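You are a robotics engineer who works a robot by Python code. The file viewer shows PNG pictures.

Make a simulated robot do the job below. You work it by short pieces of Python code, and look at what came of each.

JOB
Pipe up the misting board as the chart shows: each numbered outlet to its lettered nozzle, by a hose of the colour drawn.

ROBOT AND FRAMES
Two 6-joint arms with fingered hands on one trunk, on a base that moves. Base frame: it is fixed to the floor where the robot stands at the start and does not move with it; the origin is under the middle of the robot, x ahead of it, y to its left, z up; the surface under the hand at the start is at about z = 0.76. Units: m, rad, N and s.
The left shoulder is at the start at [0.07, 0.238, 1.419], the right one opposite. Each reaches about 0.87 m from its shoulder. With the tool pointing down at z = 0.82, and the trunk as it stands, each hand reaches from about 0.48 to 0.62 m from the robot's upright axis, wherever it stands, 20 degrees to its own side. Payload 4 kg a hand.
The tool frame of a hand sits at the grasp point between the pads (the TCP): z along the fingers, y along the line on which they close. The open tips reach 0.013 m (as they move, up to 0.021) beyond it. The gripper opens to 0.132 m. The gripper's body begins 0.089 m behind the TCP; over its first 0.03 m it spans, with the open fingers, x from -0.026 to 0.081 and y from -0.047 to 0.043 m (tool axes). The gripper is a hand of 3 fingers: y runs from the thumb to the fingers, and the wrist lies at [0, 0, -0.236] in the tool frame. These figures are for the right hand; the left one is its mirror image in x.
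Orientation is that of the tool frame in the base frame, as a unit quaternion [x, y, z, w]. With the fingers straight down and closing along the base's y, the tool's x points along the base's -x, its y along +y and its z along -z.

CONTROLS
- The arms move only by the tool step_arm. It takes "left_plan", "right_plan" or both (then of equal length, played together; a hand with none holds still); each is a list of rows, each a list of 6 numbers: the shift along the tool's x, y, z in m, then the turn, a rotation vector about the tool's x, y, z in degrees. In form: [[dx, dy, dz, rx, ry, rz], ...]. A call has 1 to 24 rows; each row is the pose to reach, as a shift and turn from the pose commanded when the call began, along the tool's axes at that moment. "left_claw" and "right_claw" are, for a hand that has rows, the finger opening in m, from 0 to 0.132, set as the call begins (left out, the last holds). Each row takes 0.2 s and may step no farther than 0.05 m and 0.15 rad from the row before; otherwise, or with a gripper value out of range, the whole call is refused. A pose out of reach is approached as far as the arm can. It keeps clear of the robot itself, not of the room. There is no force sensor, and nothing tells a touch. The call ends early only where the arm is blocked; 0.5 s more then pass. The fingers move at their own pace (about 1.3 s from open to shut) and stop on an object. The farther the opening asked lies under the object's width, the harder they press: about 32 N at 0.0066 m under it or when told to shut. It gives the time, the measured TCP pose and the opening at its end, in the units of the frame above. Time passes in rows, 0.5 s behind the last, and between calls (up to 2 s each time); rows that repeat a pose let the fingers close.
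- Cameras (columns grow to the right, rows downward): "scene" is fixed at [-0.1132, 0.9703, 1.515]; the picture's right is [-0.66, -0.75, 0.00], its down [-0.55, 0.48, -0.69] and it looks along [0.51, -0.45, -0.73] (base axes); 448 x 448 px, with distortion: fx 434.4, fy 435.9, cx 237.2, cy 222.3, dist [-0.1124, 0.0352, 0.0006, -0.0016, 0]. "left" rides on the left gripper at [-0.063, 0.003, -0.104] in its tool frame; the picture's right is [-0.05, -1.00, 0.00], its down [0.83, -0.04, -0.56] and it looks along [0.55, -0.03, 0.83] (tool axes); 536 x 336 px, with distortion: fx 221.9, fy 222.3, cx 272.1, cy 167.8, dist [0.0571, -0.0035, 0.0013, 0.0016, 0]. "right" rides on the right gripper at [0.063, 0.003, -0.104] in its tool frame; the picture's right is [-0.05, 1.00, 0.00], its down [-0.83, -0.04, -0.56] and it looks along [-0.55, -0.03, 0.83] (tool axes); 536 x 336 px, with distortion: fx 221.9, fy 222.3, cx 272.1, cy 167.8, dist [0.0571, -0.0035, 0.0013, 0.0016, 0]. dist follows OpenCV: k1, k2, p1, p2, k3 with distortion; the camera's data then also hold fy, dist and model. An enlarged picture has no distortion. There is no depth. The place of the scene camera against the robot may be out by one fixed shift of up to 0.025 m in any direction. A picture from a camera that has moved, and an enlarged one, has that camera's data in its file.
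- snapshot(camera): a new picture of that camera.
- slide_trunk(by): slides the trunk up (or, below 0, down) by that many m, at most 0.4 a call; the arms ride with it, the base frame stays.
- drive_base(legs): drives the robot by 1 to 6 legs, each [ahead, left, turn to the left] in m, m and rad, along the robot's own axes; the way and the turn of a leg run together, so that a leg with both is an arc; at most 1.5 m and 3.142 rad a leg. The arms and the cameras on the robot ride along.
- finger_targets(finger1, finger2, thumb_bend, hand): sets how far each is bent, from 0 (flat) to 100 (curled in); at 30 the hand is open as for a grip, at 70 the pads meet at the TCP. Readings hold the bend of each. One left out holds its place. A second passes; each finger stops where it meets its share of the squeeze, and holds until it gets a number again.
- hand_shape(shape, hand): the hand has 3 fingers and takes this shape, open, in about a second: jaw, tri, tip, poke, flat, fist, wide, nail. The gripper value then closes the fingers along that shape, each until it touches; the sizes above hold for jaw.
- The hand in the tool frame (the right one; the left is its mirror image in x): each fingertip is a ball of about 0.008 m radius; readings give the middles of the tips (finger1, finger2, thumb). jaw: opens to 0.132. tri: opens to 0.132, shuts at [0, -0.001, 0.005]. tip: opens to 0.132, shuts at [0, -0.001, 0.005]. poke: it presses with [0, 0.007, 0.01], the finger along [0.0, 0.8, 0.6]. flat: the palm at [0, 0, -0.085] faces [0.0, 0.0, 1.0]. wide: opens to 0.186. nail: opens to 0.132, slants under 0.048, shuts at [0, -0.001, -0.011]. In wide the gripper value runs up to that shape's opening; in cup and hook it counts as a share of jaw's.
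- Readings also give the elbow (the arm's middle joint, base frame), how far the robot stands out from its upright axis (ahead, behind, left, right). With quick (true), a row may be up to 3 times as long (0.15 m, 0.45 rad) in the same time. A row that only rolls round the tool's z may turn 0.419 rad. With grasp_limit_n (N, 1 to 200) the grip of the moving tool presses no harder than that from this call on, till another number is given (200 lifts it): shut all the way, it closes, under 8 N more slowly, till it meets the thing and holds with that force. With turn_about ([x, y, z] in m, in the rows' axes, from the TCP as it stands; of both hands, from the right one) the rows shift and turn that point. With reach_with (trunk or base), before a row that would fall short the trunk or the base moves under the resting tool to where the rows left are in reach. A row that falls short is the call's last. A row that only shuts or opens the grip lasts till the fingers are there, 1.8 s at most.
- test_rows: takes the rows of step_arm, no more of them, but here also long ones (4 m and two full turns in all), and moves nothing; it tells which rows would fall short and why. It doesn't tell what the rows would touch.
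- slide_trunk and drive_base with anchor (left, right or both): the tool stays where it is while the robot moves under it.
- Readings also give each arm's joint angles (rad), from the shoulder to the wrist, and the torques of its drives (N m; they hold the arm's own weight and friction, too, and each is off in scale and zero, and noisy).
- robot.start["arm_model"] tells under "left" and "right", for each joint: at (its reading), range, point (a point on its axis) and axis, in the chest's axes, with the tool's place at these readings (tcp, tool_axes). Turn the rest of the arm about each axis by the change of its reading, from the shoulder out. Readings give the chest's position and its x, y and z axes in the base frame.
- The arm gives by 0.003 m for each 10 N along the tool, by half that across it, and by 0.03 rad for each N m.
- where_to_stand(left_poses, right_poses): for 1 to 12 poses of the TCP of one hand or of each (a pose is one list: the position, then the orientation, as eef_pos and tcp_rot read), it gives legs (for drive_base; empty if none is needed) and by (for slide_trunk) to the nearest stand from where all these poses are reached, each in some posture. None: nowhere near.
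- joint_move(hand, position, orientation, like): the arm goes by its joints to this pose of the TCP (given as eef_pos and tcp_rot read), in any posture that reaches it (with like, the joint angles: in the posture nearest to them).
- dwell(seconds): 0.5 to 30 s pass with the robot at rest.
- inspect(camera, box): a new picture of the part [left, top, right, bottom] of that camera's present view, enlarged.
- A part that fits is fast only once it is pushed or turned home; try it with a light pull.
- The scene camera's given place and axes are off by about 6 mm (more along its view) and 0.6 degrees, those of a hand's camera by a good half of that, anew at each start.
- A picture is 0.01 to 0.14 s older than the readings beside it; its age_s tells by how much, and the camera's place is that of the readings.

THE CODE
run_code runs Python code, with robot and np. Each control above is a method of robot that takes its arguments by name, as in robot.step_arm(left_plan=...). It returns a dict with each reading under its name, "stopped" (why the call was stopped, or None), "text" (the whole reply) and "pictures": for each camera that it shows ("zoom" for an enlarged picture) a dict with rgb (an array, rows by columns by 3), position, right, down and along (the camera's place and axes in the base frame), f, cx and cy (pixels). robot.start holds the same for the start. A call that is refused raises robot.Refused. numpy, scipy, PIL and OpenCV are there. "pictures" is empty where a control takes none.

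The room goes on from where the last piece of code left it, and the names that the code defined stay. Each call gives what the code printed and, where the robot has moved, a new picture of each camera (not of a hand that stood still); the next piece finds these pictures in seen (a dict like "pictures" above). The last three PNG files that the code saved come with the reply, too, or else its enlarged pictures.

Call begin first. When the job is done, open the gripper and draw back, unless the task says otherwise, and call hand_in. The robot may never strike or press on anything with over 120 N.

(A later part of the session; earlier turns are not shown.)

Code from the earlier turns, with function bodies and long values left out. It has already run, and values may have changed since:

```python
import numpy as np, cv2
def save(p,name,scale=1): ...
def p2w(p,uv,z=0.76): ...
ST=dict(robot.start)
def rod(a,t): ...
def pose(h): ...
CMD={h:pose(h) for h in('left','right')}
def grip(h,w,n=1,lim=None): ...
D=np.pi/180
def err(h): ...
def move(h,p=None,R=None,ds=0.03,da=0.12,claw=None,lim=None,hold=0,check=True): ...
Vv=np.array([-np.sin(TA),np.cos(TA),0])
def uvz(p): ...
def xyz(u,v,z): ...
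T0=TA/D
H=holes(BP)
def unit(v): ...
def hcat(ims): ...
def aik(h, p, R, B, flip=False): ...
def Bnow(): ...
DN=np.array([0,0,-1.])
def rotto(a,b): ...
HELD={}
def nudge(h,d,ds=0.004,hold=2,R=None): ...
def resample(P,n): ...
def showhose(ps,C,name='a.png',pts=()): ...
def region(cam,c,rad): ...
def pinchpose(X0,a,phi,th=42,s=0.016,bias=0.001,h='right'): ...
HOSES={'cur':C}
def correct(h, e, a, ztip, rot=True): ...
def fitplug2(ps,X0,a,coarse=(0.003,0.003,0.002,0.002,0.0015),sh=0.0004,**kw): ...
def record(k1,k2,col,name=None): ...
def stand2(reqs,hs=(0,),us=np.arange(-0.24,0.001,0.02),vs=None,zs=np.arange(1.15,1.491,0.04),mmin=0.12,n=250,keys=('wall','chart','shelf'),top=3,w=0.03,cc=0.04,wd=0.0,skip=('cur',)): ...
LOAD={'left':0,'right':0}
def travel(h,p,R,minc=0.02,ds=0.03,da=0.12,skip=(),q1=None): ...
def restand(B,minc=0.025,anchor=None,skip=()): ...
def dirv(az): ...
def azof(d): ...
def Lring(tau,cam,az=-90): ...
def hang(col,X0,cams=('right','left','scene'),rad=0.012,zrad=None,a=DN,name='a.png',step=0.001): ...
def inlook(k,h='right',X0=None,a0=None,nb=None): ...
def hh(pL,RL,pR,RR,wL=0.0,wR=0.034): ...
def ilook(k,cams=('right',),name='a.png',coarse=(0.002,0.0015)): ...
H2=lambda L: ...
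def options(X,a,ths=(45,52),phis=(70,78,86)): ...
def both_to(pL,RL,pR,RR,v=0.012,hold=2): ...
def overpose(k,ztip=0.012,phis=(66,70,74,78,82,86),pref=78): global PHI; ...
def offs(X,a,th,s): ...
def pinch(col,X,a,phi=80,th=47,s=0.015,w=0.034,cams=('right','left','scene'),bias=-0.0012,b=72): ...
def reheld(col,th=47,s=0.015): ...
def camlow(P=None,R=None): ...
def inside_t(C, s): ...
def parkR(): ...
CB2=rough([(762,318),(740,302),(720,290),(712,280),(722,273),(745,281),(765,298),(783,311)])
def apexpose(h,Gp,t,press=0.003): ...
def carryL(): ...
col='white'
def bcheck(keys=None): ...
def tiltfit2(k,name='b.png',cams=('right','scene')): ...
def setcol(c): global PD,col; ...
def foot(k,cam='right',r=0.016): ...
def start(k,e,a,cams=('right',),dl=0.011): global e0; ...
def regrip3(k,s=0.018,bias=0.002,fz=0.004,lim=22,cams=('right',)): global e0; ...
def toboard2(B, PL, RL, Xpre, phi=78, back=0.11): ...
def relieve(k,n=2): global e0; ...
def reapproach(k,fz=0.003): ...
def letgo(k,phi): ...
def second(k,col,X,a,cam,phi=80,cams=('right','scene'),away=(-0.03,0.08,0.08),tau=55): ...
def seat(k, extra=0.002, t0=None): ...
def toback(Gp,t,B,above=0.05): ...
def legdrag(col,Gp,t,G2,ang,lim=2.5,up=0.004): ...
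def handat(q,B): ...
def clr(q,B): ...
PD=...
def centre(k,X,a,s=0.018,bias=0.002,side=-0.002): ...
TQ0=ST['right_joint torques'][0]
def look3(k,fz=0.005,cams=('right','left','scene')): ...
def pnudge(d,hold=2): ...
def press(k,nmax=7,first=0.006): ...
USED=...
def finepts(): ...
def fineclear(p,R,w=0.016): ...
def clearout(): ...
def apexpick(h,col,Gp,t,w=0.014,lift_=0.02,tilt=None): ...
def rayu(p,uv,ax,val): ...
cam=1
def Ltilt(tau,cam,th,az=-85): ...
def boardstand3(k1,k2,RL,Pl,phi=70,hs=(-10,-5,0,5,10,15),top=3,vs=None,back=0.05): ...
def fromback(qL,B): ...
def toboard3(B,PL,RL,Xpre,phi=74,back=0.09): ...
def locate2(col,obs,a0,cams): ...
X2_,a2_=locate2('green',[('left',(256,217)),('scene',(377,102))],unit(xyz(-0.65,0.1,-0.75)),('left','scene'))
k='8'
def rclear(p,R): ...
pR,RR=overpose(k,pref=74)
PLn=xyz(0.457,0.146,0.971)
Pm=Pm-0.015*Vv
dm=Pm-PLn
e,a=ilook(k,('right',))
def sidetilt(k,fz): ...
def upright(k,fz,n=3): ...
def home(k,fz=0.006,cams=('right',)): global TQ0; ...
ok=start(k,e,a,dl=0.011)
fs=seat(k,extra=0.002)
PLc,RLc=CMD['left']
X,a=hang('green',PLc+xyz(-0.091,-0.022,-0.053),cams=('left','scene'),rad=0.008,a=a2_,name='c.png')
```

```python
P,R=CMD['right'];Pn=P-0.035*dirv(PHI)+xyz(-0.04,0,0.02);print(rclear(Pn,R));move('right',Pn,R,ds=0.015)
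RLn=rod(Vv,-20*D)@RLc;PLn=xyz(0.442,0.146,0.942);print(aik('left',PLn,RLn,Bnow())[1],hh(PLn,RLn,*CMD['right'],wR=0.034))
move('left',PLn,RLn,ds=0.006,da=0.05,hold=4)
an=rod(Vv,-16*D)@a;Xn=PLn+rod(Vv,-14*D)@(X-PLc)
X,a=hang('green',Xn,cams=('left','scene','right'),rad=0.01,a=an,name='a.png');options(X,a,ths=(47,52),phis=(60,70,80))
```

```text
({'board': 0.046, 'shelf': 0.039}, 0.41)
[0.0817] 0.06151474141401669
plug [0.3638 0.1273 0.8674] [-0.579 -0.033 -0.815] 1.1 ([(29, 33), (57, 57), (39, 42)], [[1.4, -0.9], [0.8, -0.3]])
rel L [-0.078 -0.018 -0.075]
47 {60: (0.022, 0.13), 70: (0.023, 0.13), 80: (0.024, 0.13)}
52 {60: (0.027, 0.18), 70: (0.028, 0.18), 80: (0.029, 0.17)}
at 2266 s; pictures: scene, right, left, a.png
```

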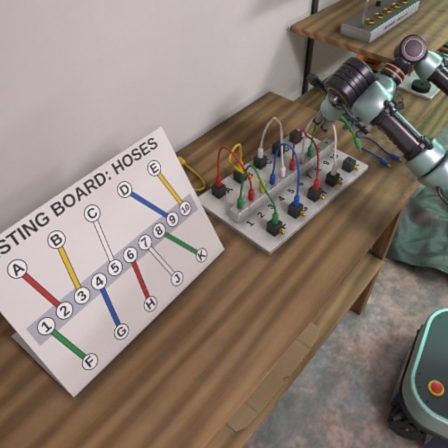

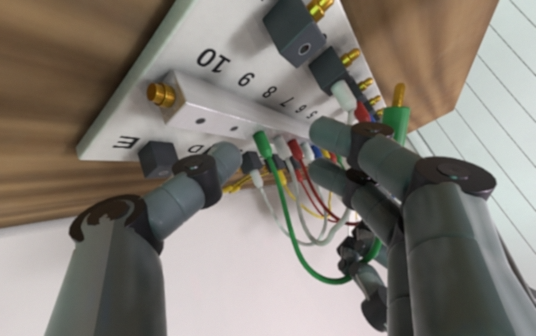

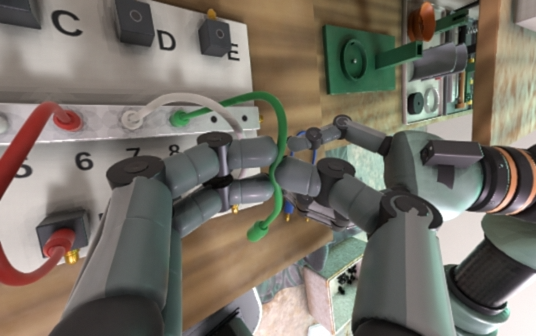

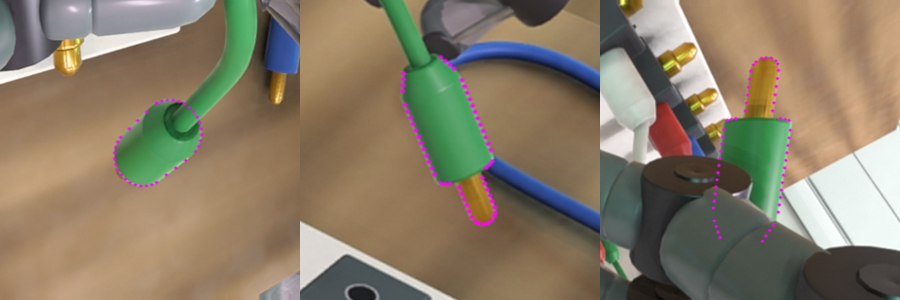

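```python
k='K';pp,R=pinchpose(X,a,T0+82,49,0.015,0.0005);print(rclear(pp,R),rclear(pp-0.06*dirv(82),R),(pp-CMD['right'][0])@dirv(82))
X,a=pinch(col,X,a,phi=82,th=49,b=67,bias=0.0005,cams=('right','left','scene'))
```

```text
({'board': 0.048, 'hose': 0.031}, 0.15) ({'board': 0.048, 'shelf': 0.021}, 0.06) 0.05534704191145479
plug [0.3626 0.1259 0.8666] [-0.575 -0.028 -0.817] 1.46 ([(42, 57), (36, 45), (57, 57)], [[-1.1, -0.6], [-0.5, -1.0]])
plug [0.3635 0.1257 0.8672] [-0.57   0.006 -0.822] 1.76 ([(48, 57)], [])
fwd/along/side [ 0.4 -2.8  0.2] by first fit [ 1.1 -1.9 -0.2]
plug [0.3633 0.1254 0.8661] [-0.615 -0.034 -0.788] 1.43 ([(39, 43)], [])
held [ 1.1 -2.7 -1.1] angle 50 [  8.7  25.7 -15.7]
at 2274 s; pictures: scene, right, b.png
```

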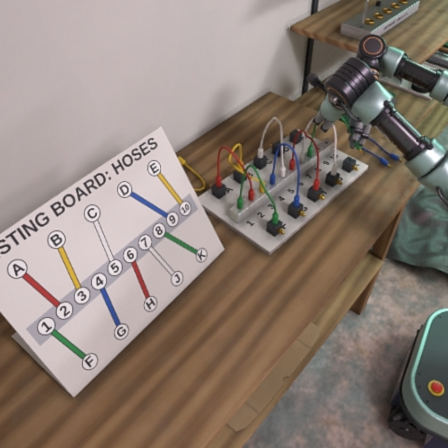

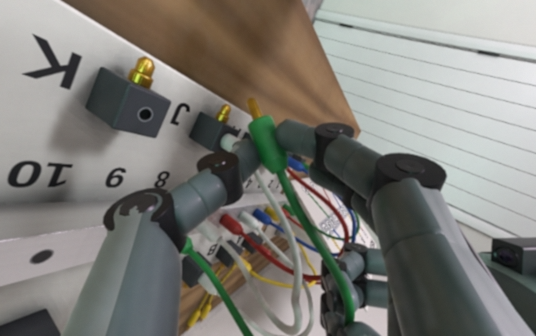

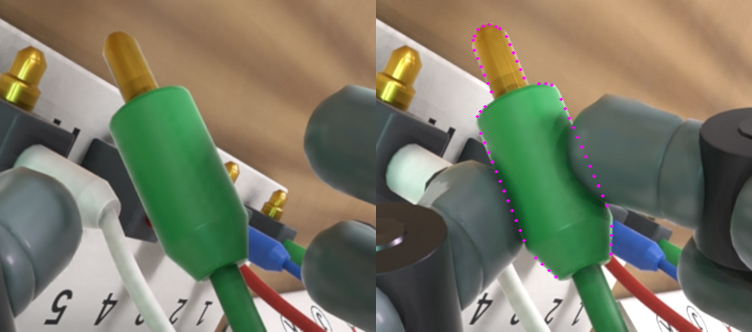

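```python
grip('left',0.026,n=3);LOAD['left']=0;P,R=CMD['left'];move('left',P-0.03*R[:,2]+[0,0,0.02],ds=0.012,hold=0)
P=CMD['left'][0];travel('left',P+xyz(-0.01,0.09,0.08),Lring(55,cam,-75),ds=0.04,minc=0.01)
X,a=reheld(col);pR,RR=overpose(k,0.013,pref=78);P,R=CMD['right'];print(rclear(pR,RR),rclear(pR-[0,0,0.03],RR))
move('right',np.r_[pR[:2],pR[2]+0.02],RR,ds=0.008,da=0.06,check=False);move('right',pR,RR,ds=0.01,hold=2,check=False);X,a=reheld(col);e,a=ilook(k,('right',),name='a.png')
```

```text
plug [0.3632 0.1251 0.866 ] [-0.633 -0.049 -0.773] 1.59 ([(38, 43)], [])
held [ 0.7 -1.  -0.3] angle 51 [  8.2  25.7 -15.4]
phi 78 margin 0.41
({'board': 0.035, 'hose': 0.039}, 0.36) ({'table': 0.048, 'board': 0.005, 'shelf': 0.046, 'hose': 0.047}, 0.36)
plug [0.3877 0.108  0.8343] [-0.057 -0.123 -0.991] 1.43 ([(38, 41)], [])
held [ 4.6 -1.4  0.4] angle 59 [  8.2  25.7 -15.4]
tip-hole mm [-1.26 -1.07 13.27] axis [-0.057 -0.125 -0.991] [(39, 42)] [[0.39, 0.3, 1.0]]
at 2287 s; pictures: scene, right, left, a.png
```

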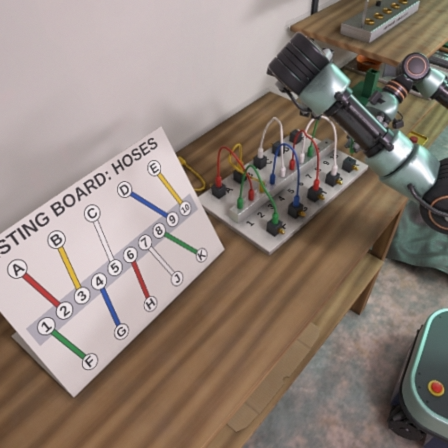

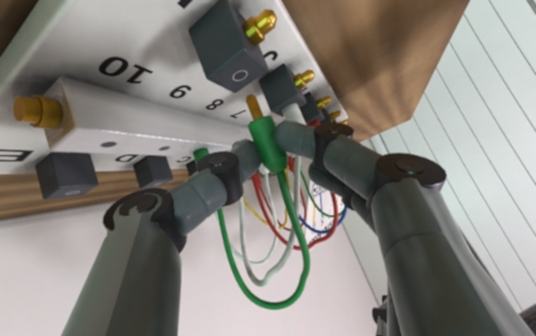

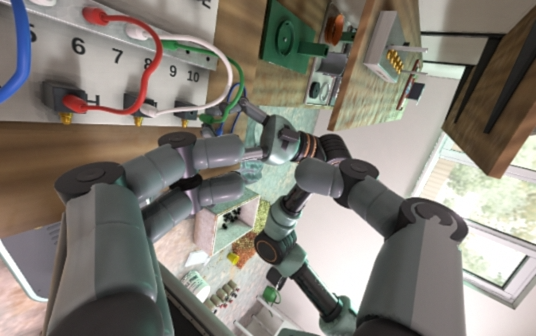

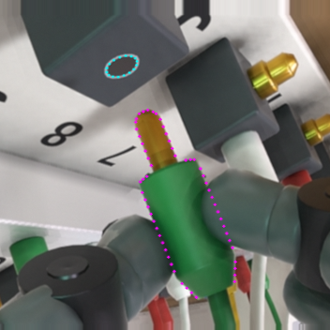

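```python
P,R=CMD['right'];tip=P+R@(HELD['right'][0]+PD[5]*HELD['right'][1]);Qr=rotto(a,DN);Pn=tip+Qr@(P-tip)-e+[0,0,-0.01];print(rclear(Pn,Qr@R),camlow(Pn,Qr@R))
correct('right',e,a,0.007);e,a=ilook(k,('right',),name='a.png')
```

```text
({'board': 0.011, 'shelf': 0.029, 'hose': 0.049}, 0.41) 0.8117363779064612
tip-hole mm [-0.64  0.03  5.98] axis [-0.024 -0.083 -0.996] [(41, 42)] [[0.26, 0.8, 0.0]]
at 2289 s; pictures: scene, right, a.png
```

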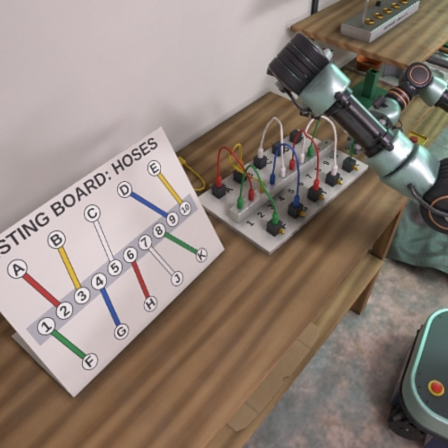

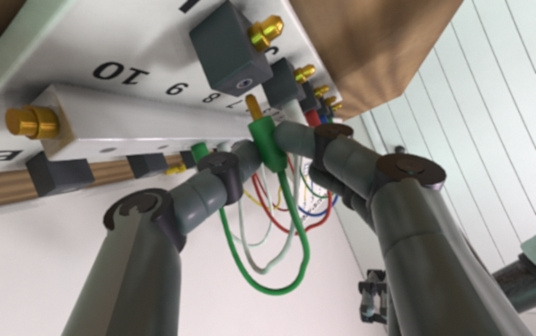

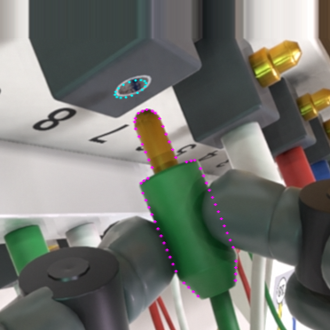

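```python
nudge('right',-e*[0.8,0.8,0]+[0,0,-0.003],ds=0.002,hold=3);e,a=ilook(k,('right','scene'),name='a.png')
```

```text
tip-hole mm [2.25 0.07 2.36] axis [ 0.049 -0.088 -0.995] [(35, 39), (9, 21)] [[0.36, 0.5, 1.0], [0.57, 0.2, 1.0]]
at 2294 s; pictures: scene, right, a.png
```

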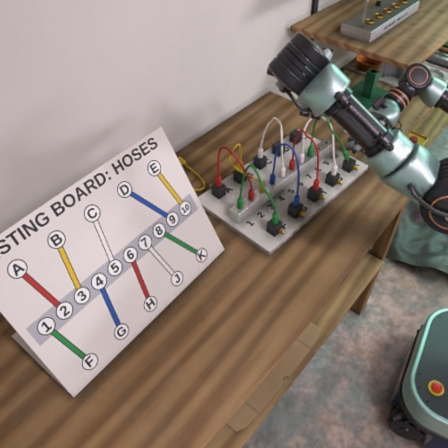

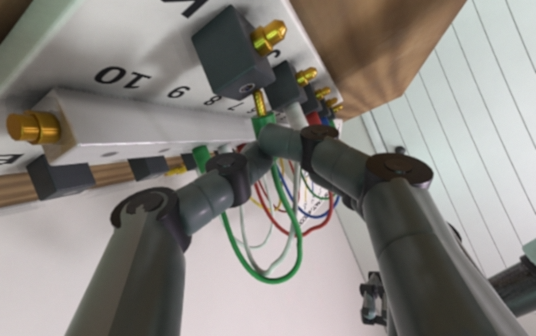

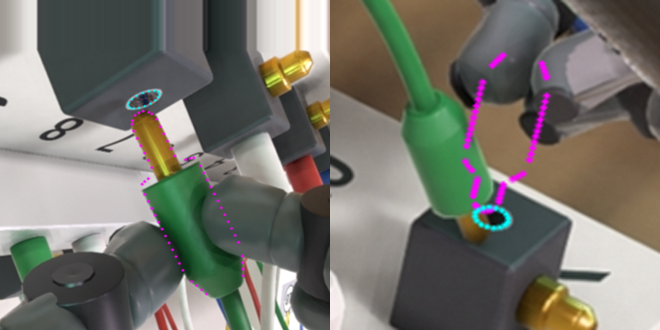

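```python
grip('right',0.034,n=3,lim=14);nudge('right',-0.015*dirv(78)+[0,0,0.008],ds=0.006,hold=3)
X,a=hang('green',H[k]+xyz(0.002,0.012,0.013),cams=('right','scene','left'),rad=0.008,a=unit(xyz(-0.15,-0.3,-1)),name='a.png');print(np.round(uvz(X+PD[5]*a-H[k])*1000,1))
```

```text
plug [0.3919 0.1194 0.8188] [-0.325 -0.318 -0.891] 0.85 ([(51, 57), (50, 57), (25, 31)], [[0.9, 0.1], [-1.6, 1.4]])
[-0.6  7.7 -0.6]
at 2296 s; pictures: scene, right, a.png
```

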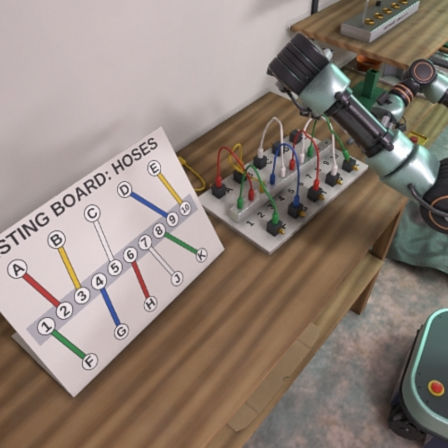

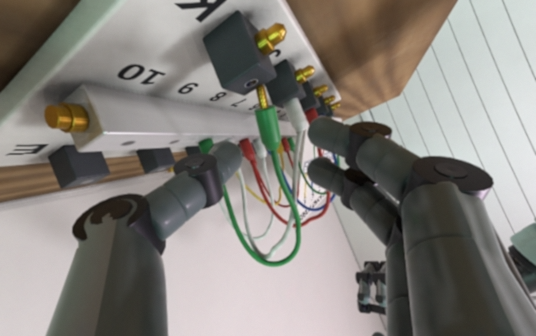

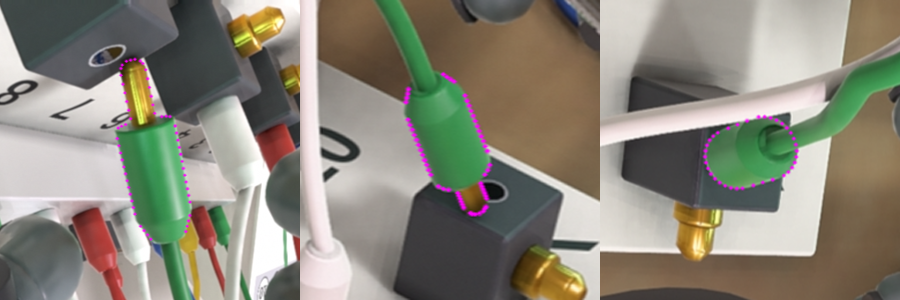

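```python
pp,R=pinchpose(X,a,T0+78,55,0.016,-0.0015);print(rclear(pp,R),rclear(pp-0.03*dirv(78),R),camlow(pp,R),round(np.arccos(-R[2,2])/D))
X,a=pinch(col,X,a,phi=78,th=55,s=0.016,b=67,bias=-0.0015,cams=('right','left','scene'))
```

```text
({'board': 0.009, 'hose': 0.014}, 0.26) ({'board': 0.009, 'hose': 0.043}, 0.2) 0.8784669842230506 37
plug [0.3919 0.1181 0.8188] [-0.324 -0.32  -0.89 ] 1.35 ([(51, 54), (5, 17), (44, 54)], [[-1.1, 0.8], [0.1, 0.6]])
plug [0.3916 0.1192 0.8196] [-0.32  -0.305 -0.897] 1.74 ([(53, 57)], [])
fwd/along/side [-0.1 -1.3 -0.1] by first fit [-0.6 -0.3  0.7]
plug [0.3953 0.1184 0.8183] [-0.414 -0.306 -0.857] 1.18 ([(40, 43)], [])
held [ 0.7 -2.6  0.9] angle 56 [  8.4  24.9 -16.1]
at 2302 s; pictures: scene, right, b.png
```

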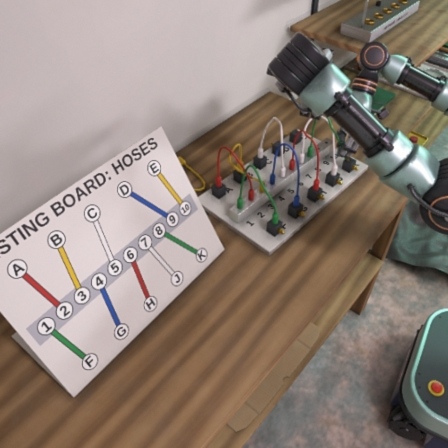

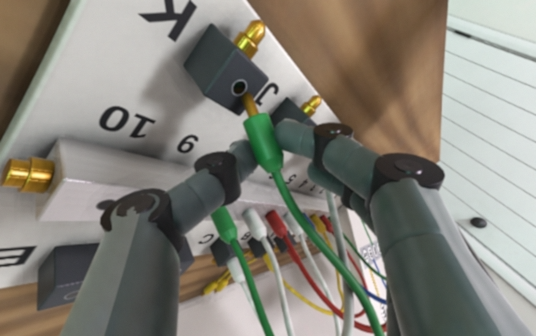

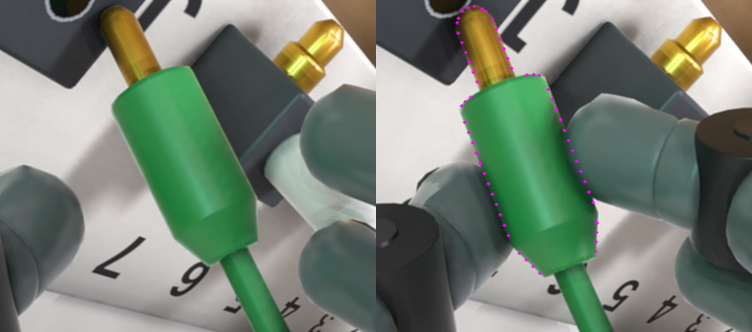

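```python
def aimat(k,X,a,at_,ztip):
    P,R=CMD['right'];tip=X+PD[5]*a;Q=rotto(a,at_);Pa=pose('right')[0];tgt=H[k]-at_*ztip/abs(at_[2])*np.array([0.3,0.3,1])
    move('right',tgt+Q@(Pa-tip)-0.5*err('right')[0],Q@R,ds=0.005,da=0.07,hold=2,check=False)
nudge('right',[0,0,0.006],hold=1);X,a=reheld(col,th=55,s=0.016)
at_=unit(xyz(-0.08,-0.16,-1));aimat(k,X,a,at_,0.005);X,a=reheld(col,th=55,s=0.016);e,a=ilook(k,('right','scene'),name='a.png')
```

```text
plug [0.3942 0.1173 0.8224] [-0.364 -0.297 -0.883] 1.61 ([(43, 45)], [])
held [-0.7 -1.  -0.6] angle 54 [  8.4  24.9 -15.1]
plug [0.3902 0.1085 0.827 ] [-0.094 -0.184 -0.978] 1.62 ([(37, 43)], [])
held [ 0.6 -2.   1.1] angle 56 [  8.4  24.9 -15.1]
tip-hole mm [ 0.06 -2.66  7.02] axis [-0.092 -0.177 -0.98 ] [(38, 45), (30, 33)] [[0.49, 0.4, 1.0], [0.82, 0.3, 1.0]]
at 2304 s; pictures: scene, right, a.png
```

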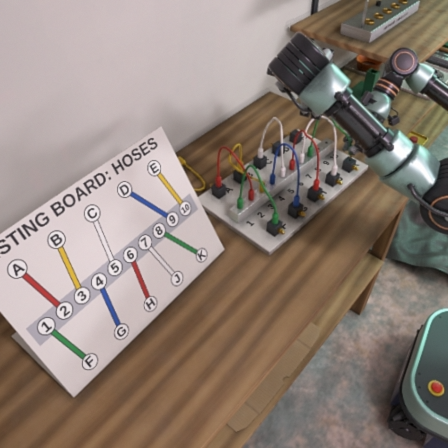

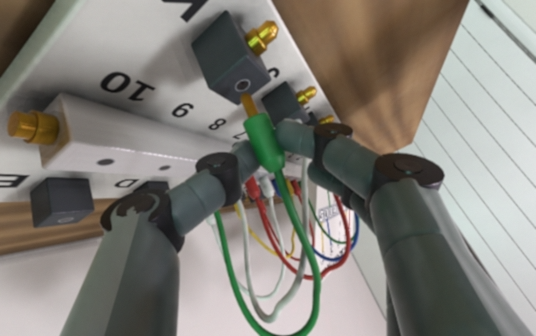

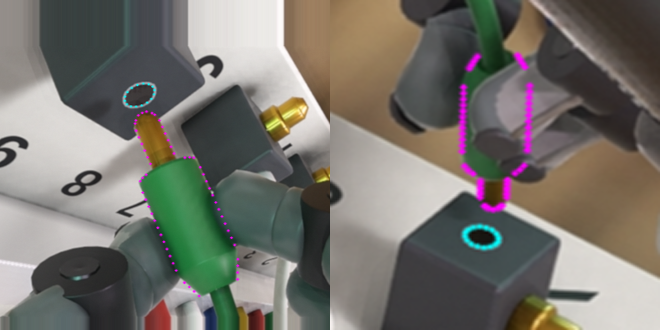

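```python
for i in range(3):
    nudge('right',-e*[0.9,0.9,0]+[0,0,0.003-e[2]],ds=0.002,hold=2);e,a=ilook(k,('right','scene'),name='b.png')
    if np.linalg.norm(e[:2])<0.001:break
if np.linalg.norm(e[:2])<0.0012:
    nudge('right',-e*[0.5,0.5,0]+[0,0,-e[2]-0.005]+xyz(-0.0005,-0.0015,0),ds=0.002,hold=2);X,a=tiltfit2(k,'a.png')
```

```text
tip-hole mm [-0.19  0.18  2.84] axis [-0.096 -0.183 -0.978] [(44, 45), (29, 32)] [[0.49, 0.6, 1.0], [0.68, 0.2, 1.0]]
face [ 0.8  2.4 10.3] [-0.09 -0.15 -0.98] [(24, 25), (16, 16)] 0.8
face [ 0.8  2.4 10.3] [-0.09 -0.15 -0.98] [(24, 25), (16, 16)] 0.8
face [ 0.8  2.4 10.3] [-0.09 -0.15 -0.98] [(24, 25), (16, 16)] 0.8
at 2307 s; pictures: scene, right, b.png, a.png
```

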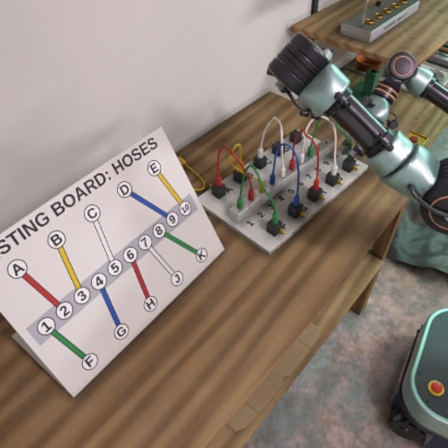

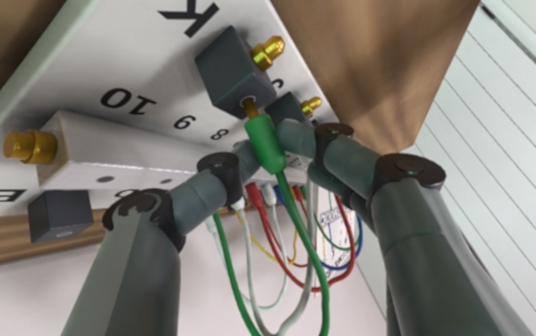

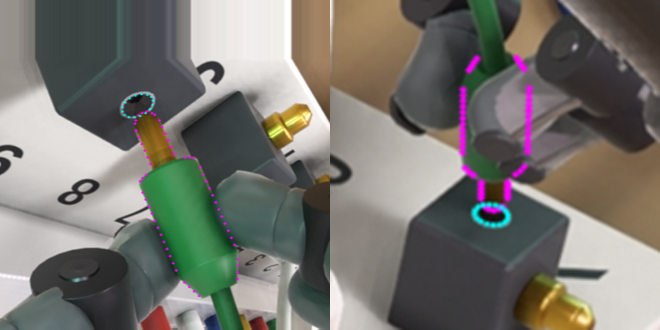

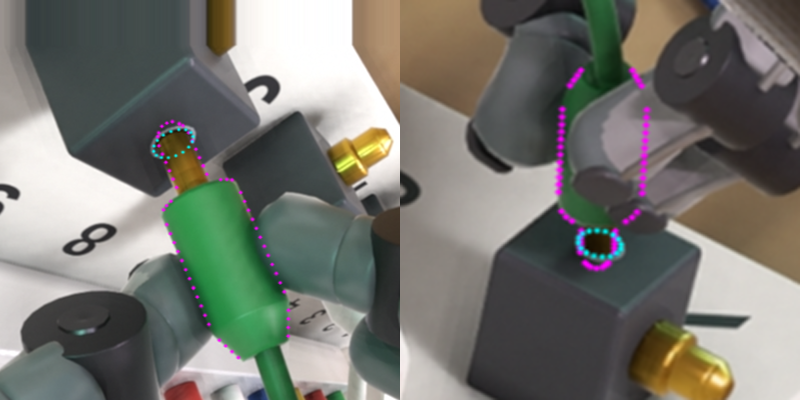

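```python
nudge('right',xyz(-0.0018,-0.003,-0.005),ds=0.0015,hold=2);X,a=tiltfit2(k,'a.png')
if X[2]-H[k][2]>0.0062:
    nudge('right',np.r_[a[:2]*0.015,-0.003],ds=0.0015,hold=2);X,a=tiltfit2(k,'a.png')
print(np.round(np.array(offs(X,a,55,0.016))*1000,1))
```

```text
face [ 0.7 -0.9  7.8] [-0.03  0.09 -1.  ] [(30, 31), (12, 12)] 0.5
face [ 0.6 -1.   7.8] [-0.04  0.08 -1.  ] [(28, 29), (12, 13)] 0.5
face [ 0.6 -1.   7.8] [-0.04  0.08 -1.  ] [(28, 29), (12, 13)] 0.5
face [ 0.6 -0.2  6.9] [-0.02  0.03 -1.  ] [(29, 30), (2, 8)] 0.5
face [ 0.3 -0.7  6.8] [-0.06 -0.06 -1.  ] [(27, 29), (3, 6)] 1.1
face [-0.9 -2.7 10.1] [ 0.12  0.35 -0.93] [(22, 29), (3, 8)] 1.1
[-5.6 -8.   0.2]
at 2310 s; pictures: scene, right, a.png
```

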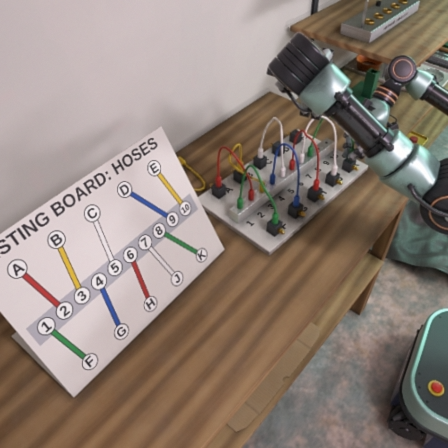

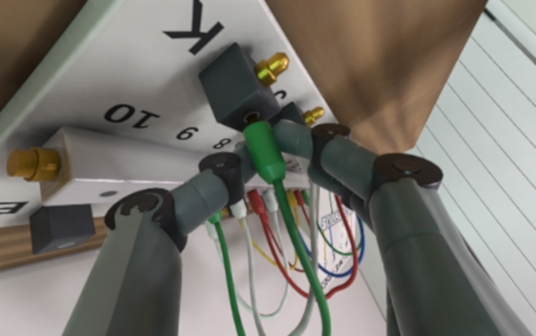

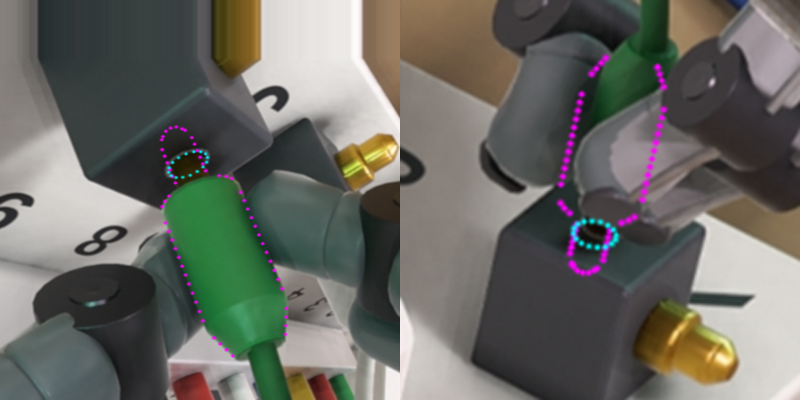

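```python
fz=home(k,0.0065);print(fz)
```

```text
face [ 0.6 -1.3  6.9] [-0.03  0.09 -1.  ] [(37, 38)] 0.8
offs [ 0.2 -2.2  2.5]
face [ 0.6 -1.4  7.7] [-0.06  0.04 -1.  ] [(37, 38)] 1.2
offs [ 2.  -1.1  0.7]
tips [ 10.1   4.  -10.8] e0 [-0.7 -0.1 -0.9]
tilt -0.064 tilt -0.015 
8: face 5.6 off 0.2 axis [ 0.01 -0.  ] [(18, 18)] - slip -0.6 err [ 0.5 -1.3  4.8] tq [11.   0.   1.5  1.9]
11: face 3.2 off 0.7 axis [ 0. -0.] [(19, 20)] - slip 1.6 err [ 0.5 -0.1  7.8] tq [9.  0.6 1.4 0.4]
14: face 0.1 off 0.1 axis [ 0.02 -0.01] [(20, 20)] - slip -0.4 err [ 0.  -0.7  5.9] tq [ 9.3 -0.3  1.1  1.6]
17: face -0.3 off 1.0 axis [ 0.02 -0.01] [(19, 19)] - slip -1.3 err [ 0.3 -1.6  7.1] tq [ 8.6 -0.6  1.2  0.4]
-0.00031238651011011864
at 2323 s; pictures: scene, right, b.png, a.png
```

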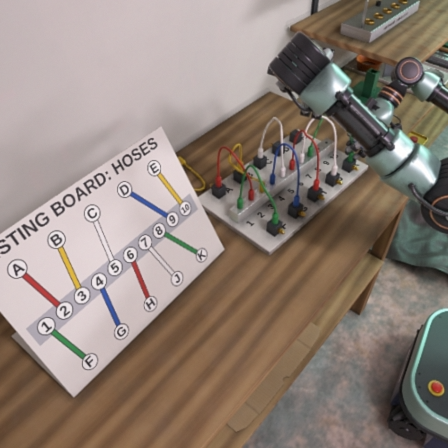

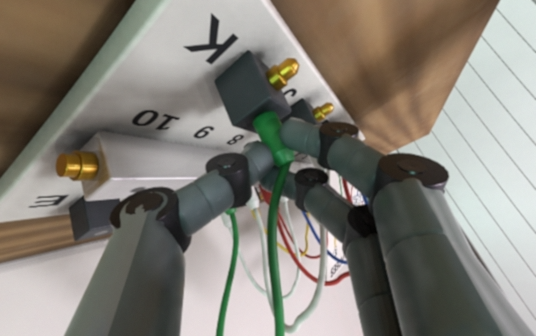

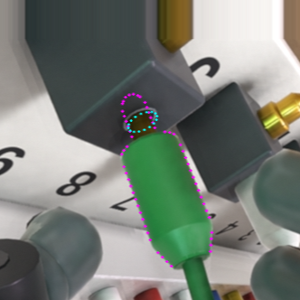

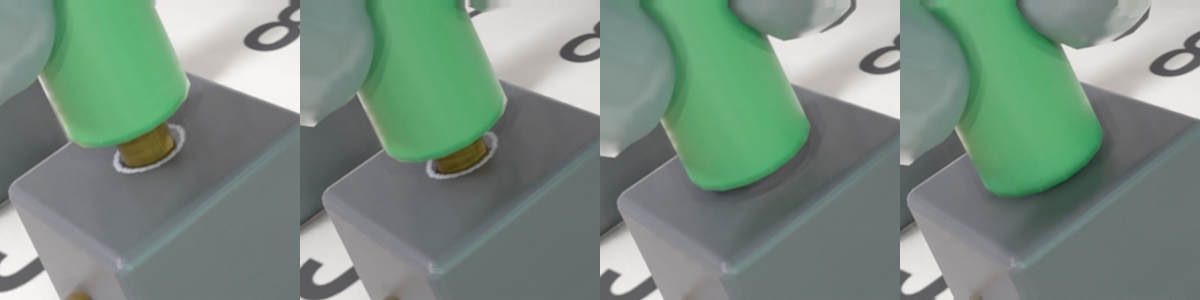

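```python
def letgo(k,phi):
    ez=err('right')[0][2];nudge('right',[0,0,ez-0.002],ds=0.003,hold=1)
    grip('right',0.034,n=3,lim=14);f=dirv(phi);dz=max(0.005,0.819-camlow());nudge('right',[0,0,dz],ds=0.005,hold=1)
    P,R=CMD['right'];print([rclear(P+d,R)[0].get('shelf') for d in(-0.022*f+[0,0,0.012],-0.045*f+[0,0,0.045])])
    nudge('right',-0.022*f+[0,0,0.012],ds=0.01,hold=1);assert np.linalg.norm(err('right')[0])<0.005,'held back'
    i1=foot(k);print('free',end=' ');ff,a,im=inlook(k,X0=H[k],a0=DN)
    P,R=CMD['right'];d=-0.023*f+[0,0,0.033]
    if LOAD['left'] and hh(*CMD['left'],P+d,R,wR=0.034)<0.006:d=-0.03*f+[0,0,0.01]
    assert rclear(P+d,R)[0].get('shelf',1)>0.008
    nudge('right',d,ds=0.015,hold=2);save(hcat([i1,foot(k),foot(k,'scene')]),'a.png');USED.append((k,));return ff
fs=seat(k,extra=0.002)
if len(fs)==3 and fs[2]<0.0012:
    letgo(k,PHI);nudge('right',xyz(-0.03,-0.01,0.03),ds=0.02,hold=1)
    USED=[('1','F'),('2','A'),('3','B'),('4','G'),('5','C'),('6','H'),('7','J'),('8','K')]
    record('8','K','green',name='c.png');print(np.round([uvz(c_) for c_ in HOSES['8K'][::2]],3))
```

```text
pressed face 0.5 off 0.3 axis [ 0.01 -0.01] [(17, 17)] - slip -2.1 err [ 0.5 -1.6  8.9] tq [ 7.   0.5  1.3 -1.2]
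pull 16.2 face -0.6 off 0.9 axis [ 0.03 -0.01] [(20, 20)] - slip 0.3 err [ 0.3 -1.3 -1.4] tq [15.5 -2.3  1.4  5.7]
again face -0.5 off 0.4 axis [ 0.02 -0.01] [(18, 18)] - slip -1.8 err [ 1.5 -2.3  6.6] tq [ 8.4 -0.3  1.1 -0.1]
[0.04, 0.042]
free face -0.3 off 0.4 axis [0.02 0.  ] [(37, 38)] 10 slip 13.8 err [-0.5  0.3 -0.4] tq [13.6  1.6  1.   4.1]
arch top [0.4328 0.1412 0.9328] 62.4
[[0.479 0.159 0.836]
 [0.476 0.155 0.865]
 [0.47  0.146 0.894]
 [0.459 0.14  0.921]
 [0.433 0.141 0.933]
 [0.409 0.142 0.915]
 [0.398 0.13  0.89 ]
 [0.391 0.116 0.865]
 [0.388 0.107 0.836]]
at 2337 s; pictures: scene, right, b.png, a.png, c.png
```

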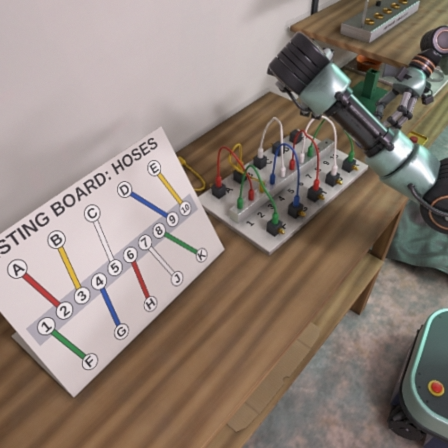

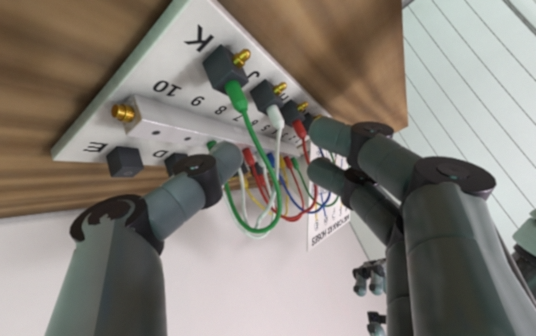

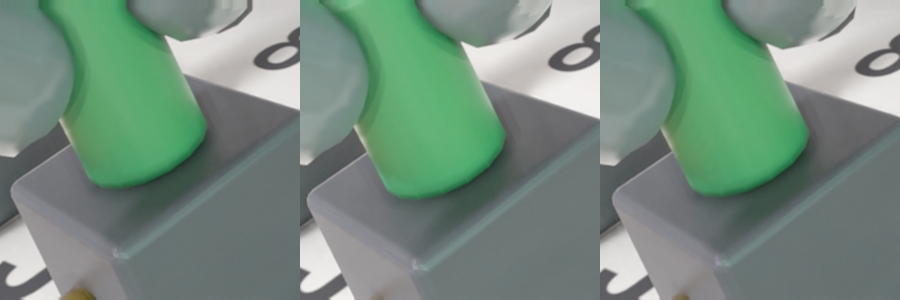

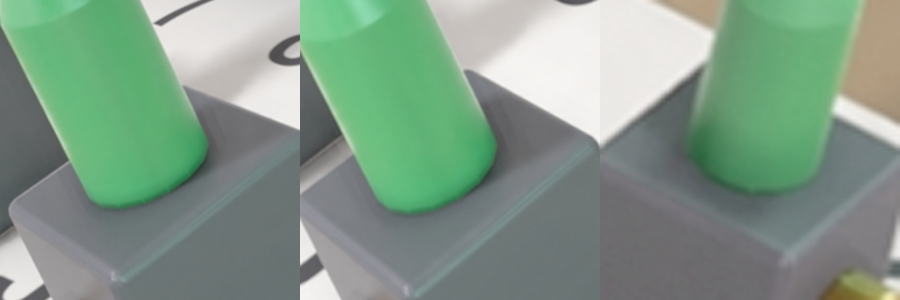

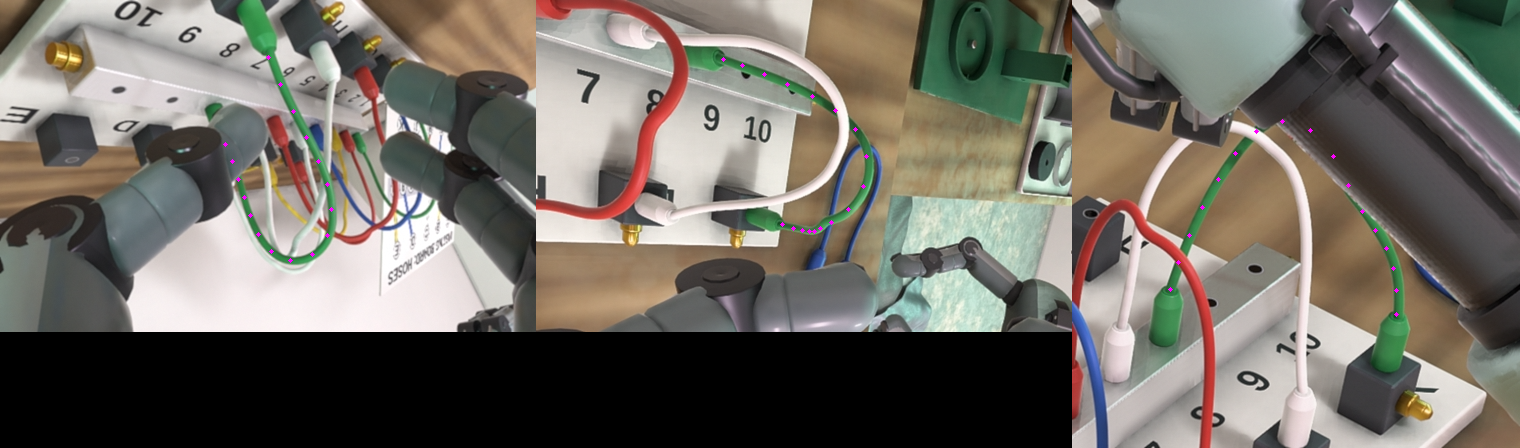

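```python
restand(np.r_[Bnow()[:3],1.26],minc=0.005);parkR();restand(np.r_[Bnow()[:3],1.47],minc=0.01);carryL()
restand([-0.22,0.19,5,1.47],minc=0.01);bcheck();setcol('blue')
zs_=region('scene',xyz(0.38,-0.03,0.77),0.09);save(zs_,'a.png',2)
Gp,t=inside_t(CB2,0.112);pp,R=apexpose('left',Gp,t);print(np.round(uvz(Gp),3),azof(t))
o=stand2([('left',pp,R,False),('left',pp+[0,0,0.06],R,False)],hs=(-70,-60,-50,-40,-30,-20,-10,0),us=np.arange(-0.32,-0.05,0.02),vs=np.arange(0.04,0.3,0.02),zs=np.arange(1.15,1.34,0.03),top=8,cc=0.05,w=0.014)
for x in o:print(np.round(x[0],2),x[1],x[2],np.round(x[3],1))
```

```text
trunk [-0.2188, 0.0278, 1.2599] None
trunk [-0.2202, 0.0265, 1.4673] None
base [-0.2215  0.1864  4.9353] None
{'9': [-0.0, 0.1], '10': [-0.2, 0.1], 'E': [-0.1, 0.0]}
[ 0.44  -0.049  0.765] 87.4377642769251
[ -0.24   0.04 -60.     1.33] 0.54 {'wall': 0.304, 'chart': 0.43, 'shelf': 0.066, 'hose': 0.088, 'arm': 0.116} [ 0.1  0.7  1.1  0.7 -1.3 -2.4]
[ -0.2    0.04 -60.     1.33] 0.54 {'wall': 0.304, 'chart': 0.395, 'shelf': 0.066, 'hose': 0.088, 'arm': 0.106} [ 0.   0.7  1.3  0.7 -1.4 -2.3]
[ -0.22   0.04 -60.     1.33] 0.54 {'wall': 0.304, 'chart': 0.412, 'shelf': 0.066, 'hose': 0.088, 'arm': 0.112} [ 0.1  0.7  1.2  0.7 -1.4 -2.4]
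[ -0.18   0.04 -60.     1.33] 0.54 {'wall': 0.304, 'chart': 0.379, 'shelf': 0.066, 'hose': 0.088, 'arm': 0.099} [-0.1  0.7  1.4  0.7 -1.4 -2.3]
[ -0.16   0.04 -60.     1.33] 0.54 {'wall': 0.304, 'chart': 0.363, 'shelf': 0.066, 'hose': 0.088, 'arm': 0.093} [-0.1  0.7  1.5  0.7 -1.4 -2.2]
[ -0.14   0.04 -60.     1.33] 0.53 {'wall': 0.304, 'chart': 0.349, 'shelf': 0.066, 'hose': 0.087, 'arm': 0.087} [-0.2  0.7  1.5  0.7 -1.4 -2.2]
[ -0.12   0.04 -60.     1.33] 0.53 {'wall': 0.304, 'chart': 0.336, 'shelf': 0.066, 'hose': 0.082, 'arm': 0.082} [-0.2  0.6  1.6  0.6 -1.4 -2.1]
[ -0.16   0.04 -60.     1.3 ] 0.52 {'wall': 0.304, 'chart': 0.343, 'shelf': 0.066, 'hose': 0.081, 'arm': 0.081} [-0.1  0.7  1.6  0.7 -1.4 -2.1]
at 2351 s; pictures: scene, right, left, s.png, a.png
```

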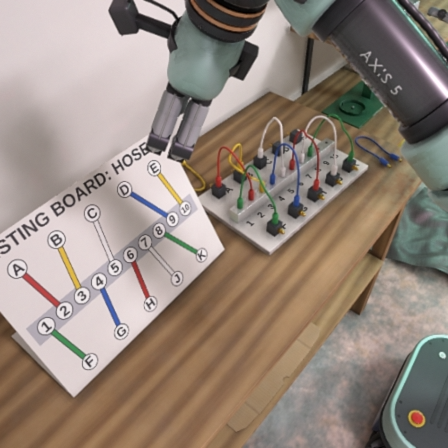

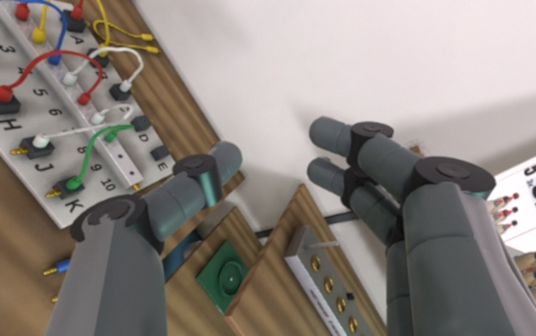

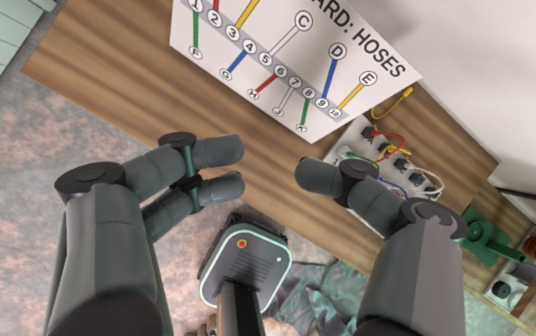

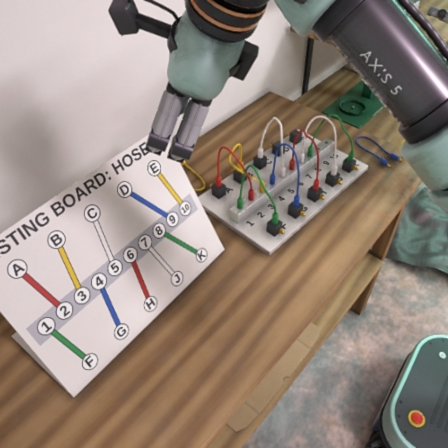

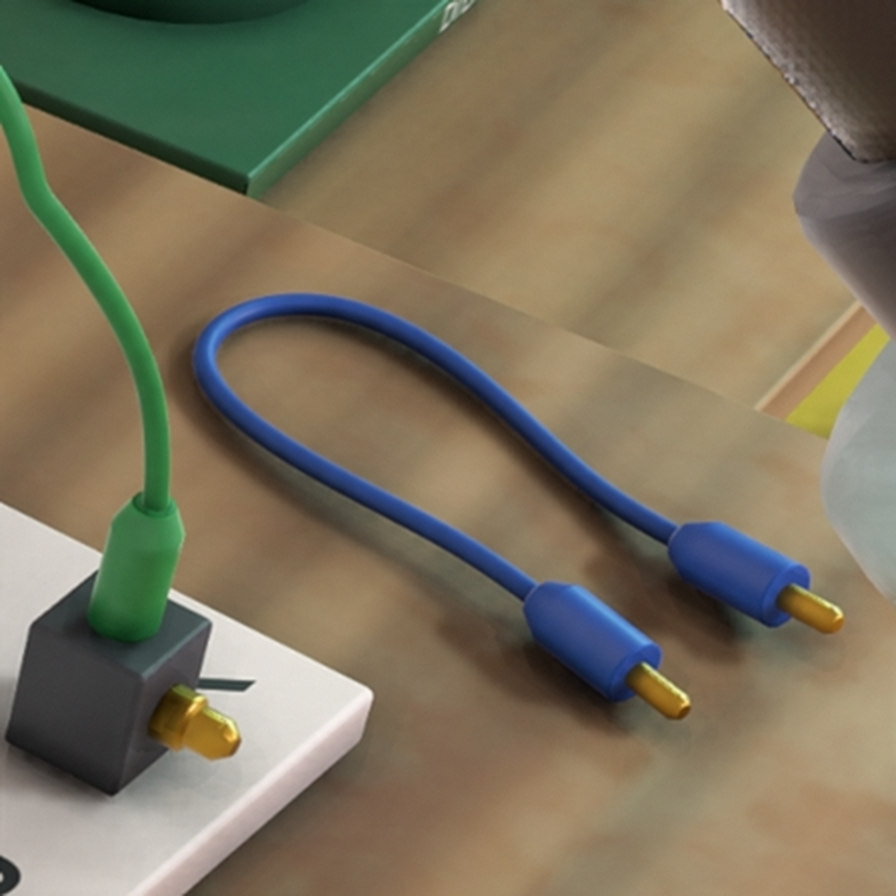

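```python
px=H2([(530,593),(470,550),(400,514),(330,475),(270,438),(225,400),(207,365),(217,330),(255,309),(300,305),(355,314),(420,343),(480,387),(540,440),(600,490),(675,534)])
C=resample(np.array([p2w(zs_,uv,0.7645) for uv in px]),49);L_=np.linalg.norm(np.diff(C,axis=0),axis=1).sum();print(L_,np.round([uvz(c)[:2] for c in C[::4]],3).tolist())
for s_ in(L_/2-0.012,L_/2,L_/2+0.012):
    Gp,t=inside_t(C,s_);print(np.round(uvz(Gp),3),round(azof(t)))
Gp,t=inside_t(C,L_/2-0.011);pp,R=apexpose('left',Gp,t)
o=stand2([('left',pp,R,False),('left',pp+[0,0,0.06],R,False)],hs=(-60,-50,-40,-30),us=np.arange(-0.3,-0.05,0.02),vs=np.arange(0.14,0.3,0.02),zs=np.arange(1.18,1.34,0.03),top=6,cc=0.05,w=0.014)
for x in o:print(np.round(x[0],2),x[1],x[2],np.round(x[3],1))
for cam_ in(-1,1):
  for phi in(70,78):boardstand3('D','9',Lring(34,cam_,-85),xyz(0.53,0.15,0.945),phi,hs=(0,5,10,15,20),top=2)
```

```text
0.2364332805942551 [[0.348, -0.006], [0.367, -0.012], [0.387, -0.014], [0.406, -0.017], [0.425, -0.023], [0.439, -0.036], [0.441, -0.055], [0.427, -0.069], [0.408, -0.07], [0.389, -0.064], [0.371, -0.056], [0.353, -0.048], [0.334, -0.044]]
[ 0.441 -0.043  0.764] 100
[ 0.441 -0.055  0.764] 70
[ 0.434 -0.065  0.764] 39
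[ -0.14   0.14 -40.     1.33] 0.36 {'wall': 0.303, 'chart': 0.435, 'shelf': 0.069, 'hose': 0.081, 'arm': 0.109} [ 0.5 -0.   0.9 -0.  -1.4 -2.3]
[ -0.12   0.16 -40.     1.33] 0.36 {'wall': 0.303, 'chart': 0.426, 'shelf': 0.069, 'hose': 0.081, 'arm': 0.106} [ 0.5 -0.1  0.9 -0.1 -1.4 -2.3]
[ -0.16   0.18 -50.     1.33] 0.37 {'wall': 0.303, 'chart': 0.41, 'shelf': 0.07, 'hose': 0.081, 'arm': 0.104} [ 0.5  0.1  0.9  0.1 -1.4 -2.2]
[ -0.1    0.24 -50.     1.33] 0.37 {'wall': 0.303, 'chart': 0.384, 'shelf': 0.07, 'hose': 0.081, 'arm': 0.091} [ 0.5 -0.   0.9 -0.  -1.4 -2.1]
[ -0.18   0.16 -50.     1.33] 0.37 {'wall': 0.303, 'chart': 0.421, 'shelf': 0.07, 'hose': 0.081, 'arm': 0.108} [ 0.5  0.2  0.9  0.2 -1.4 -2.3]
[ -0.14   0.2  -50.     1.33] 0.36 {'wall': 0.303, 'chart': 0.401, 'shelf': 0.07, 'hose': 0.081, 'arm': 0.099} [ 0.5  0.1  0.9  0.1 -1.4 -2.2]
70 [-0.14  0.2   0.    1.15] 0.23 {'wall': 0.198, 'chart': 0.211, 'shelf': 0.071, 'hose': 0.012, 'arm': 0.079}
70 [-0.14  0.12  5.    1.19] 0.23 {'wall': 0.198, 'chart': 0.211, 'shelf': 0.071, 'hose': 0.012, 'arm': 0.072}
78 [-0.12  0.08 10.    1.23] 0.22 {'wall': 0.19, 'chart': 0.211, 'shelf': 0.057, 'hose': 0.013, 'arm': 0.057}
78 [-0.14  0.12  5.    1.15] 0.19 {'wall': 0.19, 'chart': 0.211, 'shelf': 0.063, 'hose': 0.014, 'arm': 0.063}
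70 [-0.14  0.2   0.    1.15] 0.23 {'wall': 0.198, 'chart': 0.211, 'shelf': 0.071, 'hose': 0.012, 'arm': 0.079}
70 [-0.14  0.12  5.    1.19] 0.23 {'wall': 0.198, 'chart': 0.211, 'shelf': 0.071, 'hose': 0.012, 'arm': 0.072}
78 [-0.12  0.08 10.    1.23] 0.22 {'wall': 0.19, 'chart': 0.21, 'shelf': 0.057, 'hose': 0.013, 'arm': 0.057}
78 [-0.14  0.12  5.    1.15] 0.19 {'wall': 0.19, 'chart': 0.211, 'shelf': 0.063, 'hose': 0.014, 'arm': 0.063}
at 2351 s; pictures: none, as the robot has not moved
```

```python
B=np.array([-0.14,0.16,-42,1.33]);toback(Gp,t,B)
q=region('left',Gp,0.06);showhose([q],C,'a.png',pts=[Gp])
```

```text
base [ -0.1695   0.2262 -35.2863] None
base [ -0.1399   0.1613 -41.9326] None
trunk [-0.1579, 0.1355, 1.3313] None
at 2369 s; pictures: scene, right, left, a.png
```

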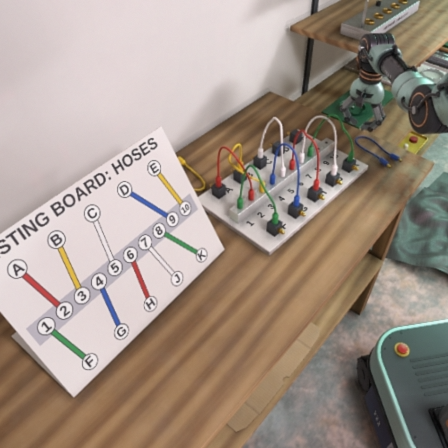

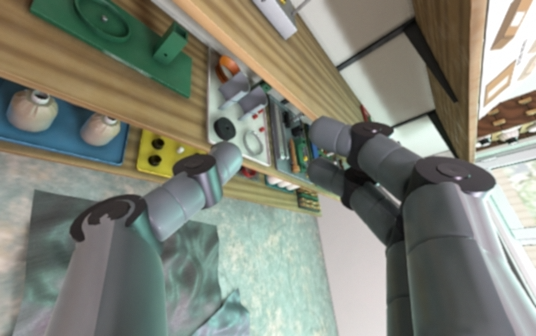

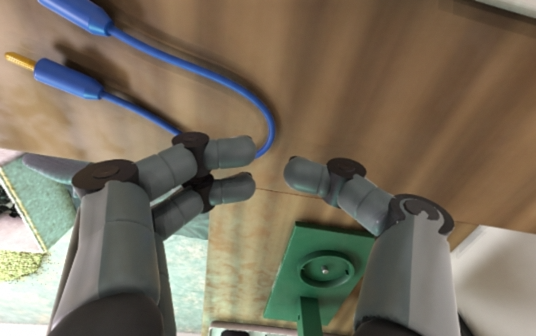

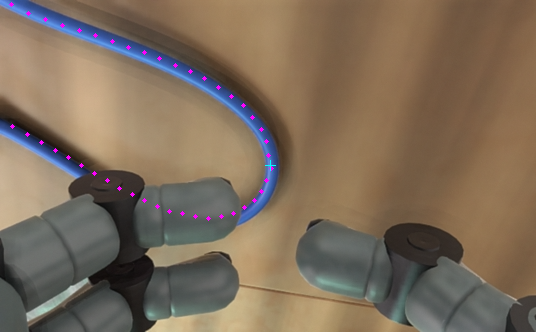

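```python
apexpick('left','blue',Gp,t,w=0.014,lift_=0.03)
```

```text
fix [-0.8 -0.2  0. ] err [-0.1 -0.8  1.3] [0.7676 0.7673 0.7688]
[  6.5  -9.5   5.9  -9.8  -9.7 -10.8]
at 2376 s; pictures: scene, left, a.png
```

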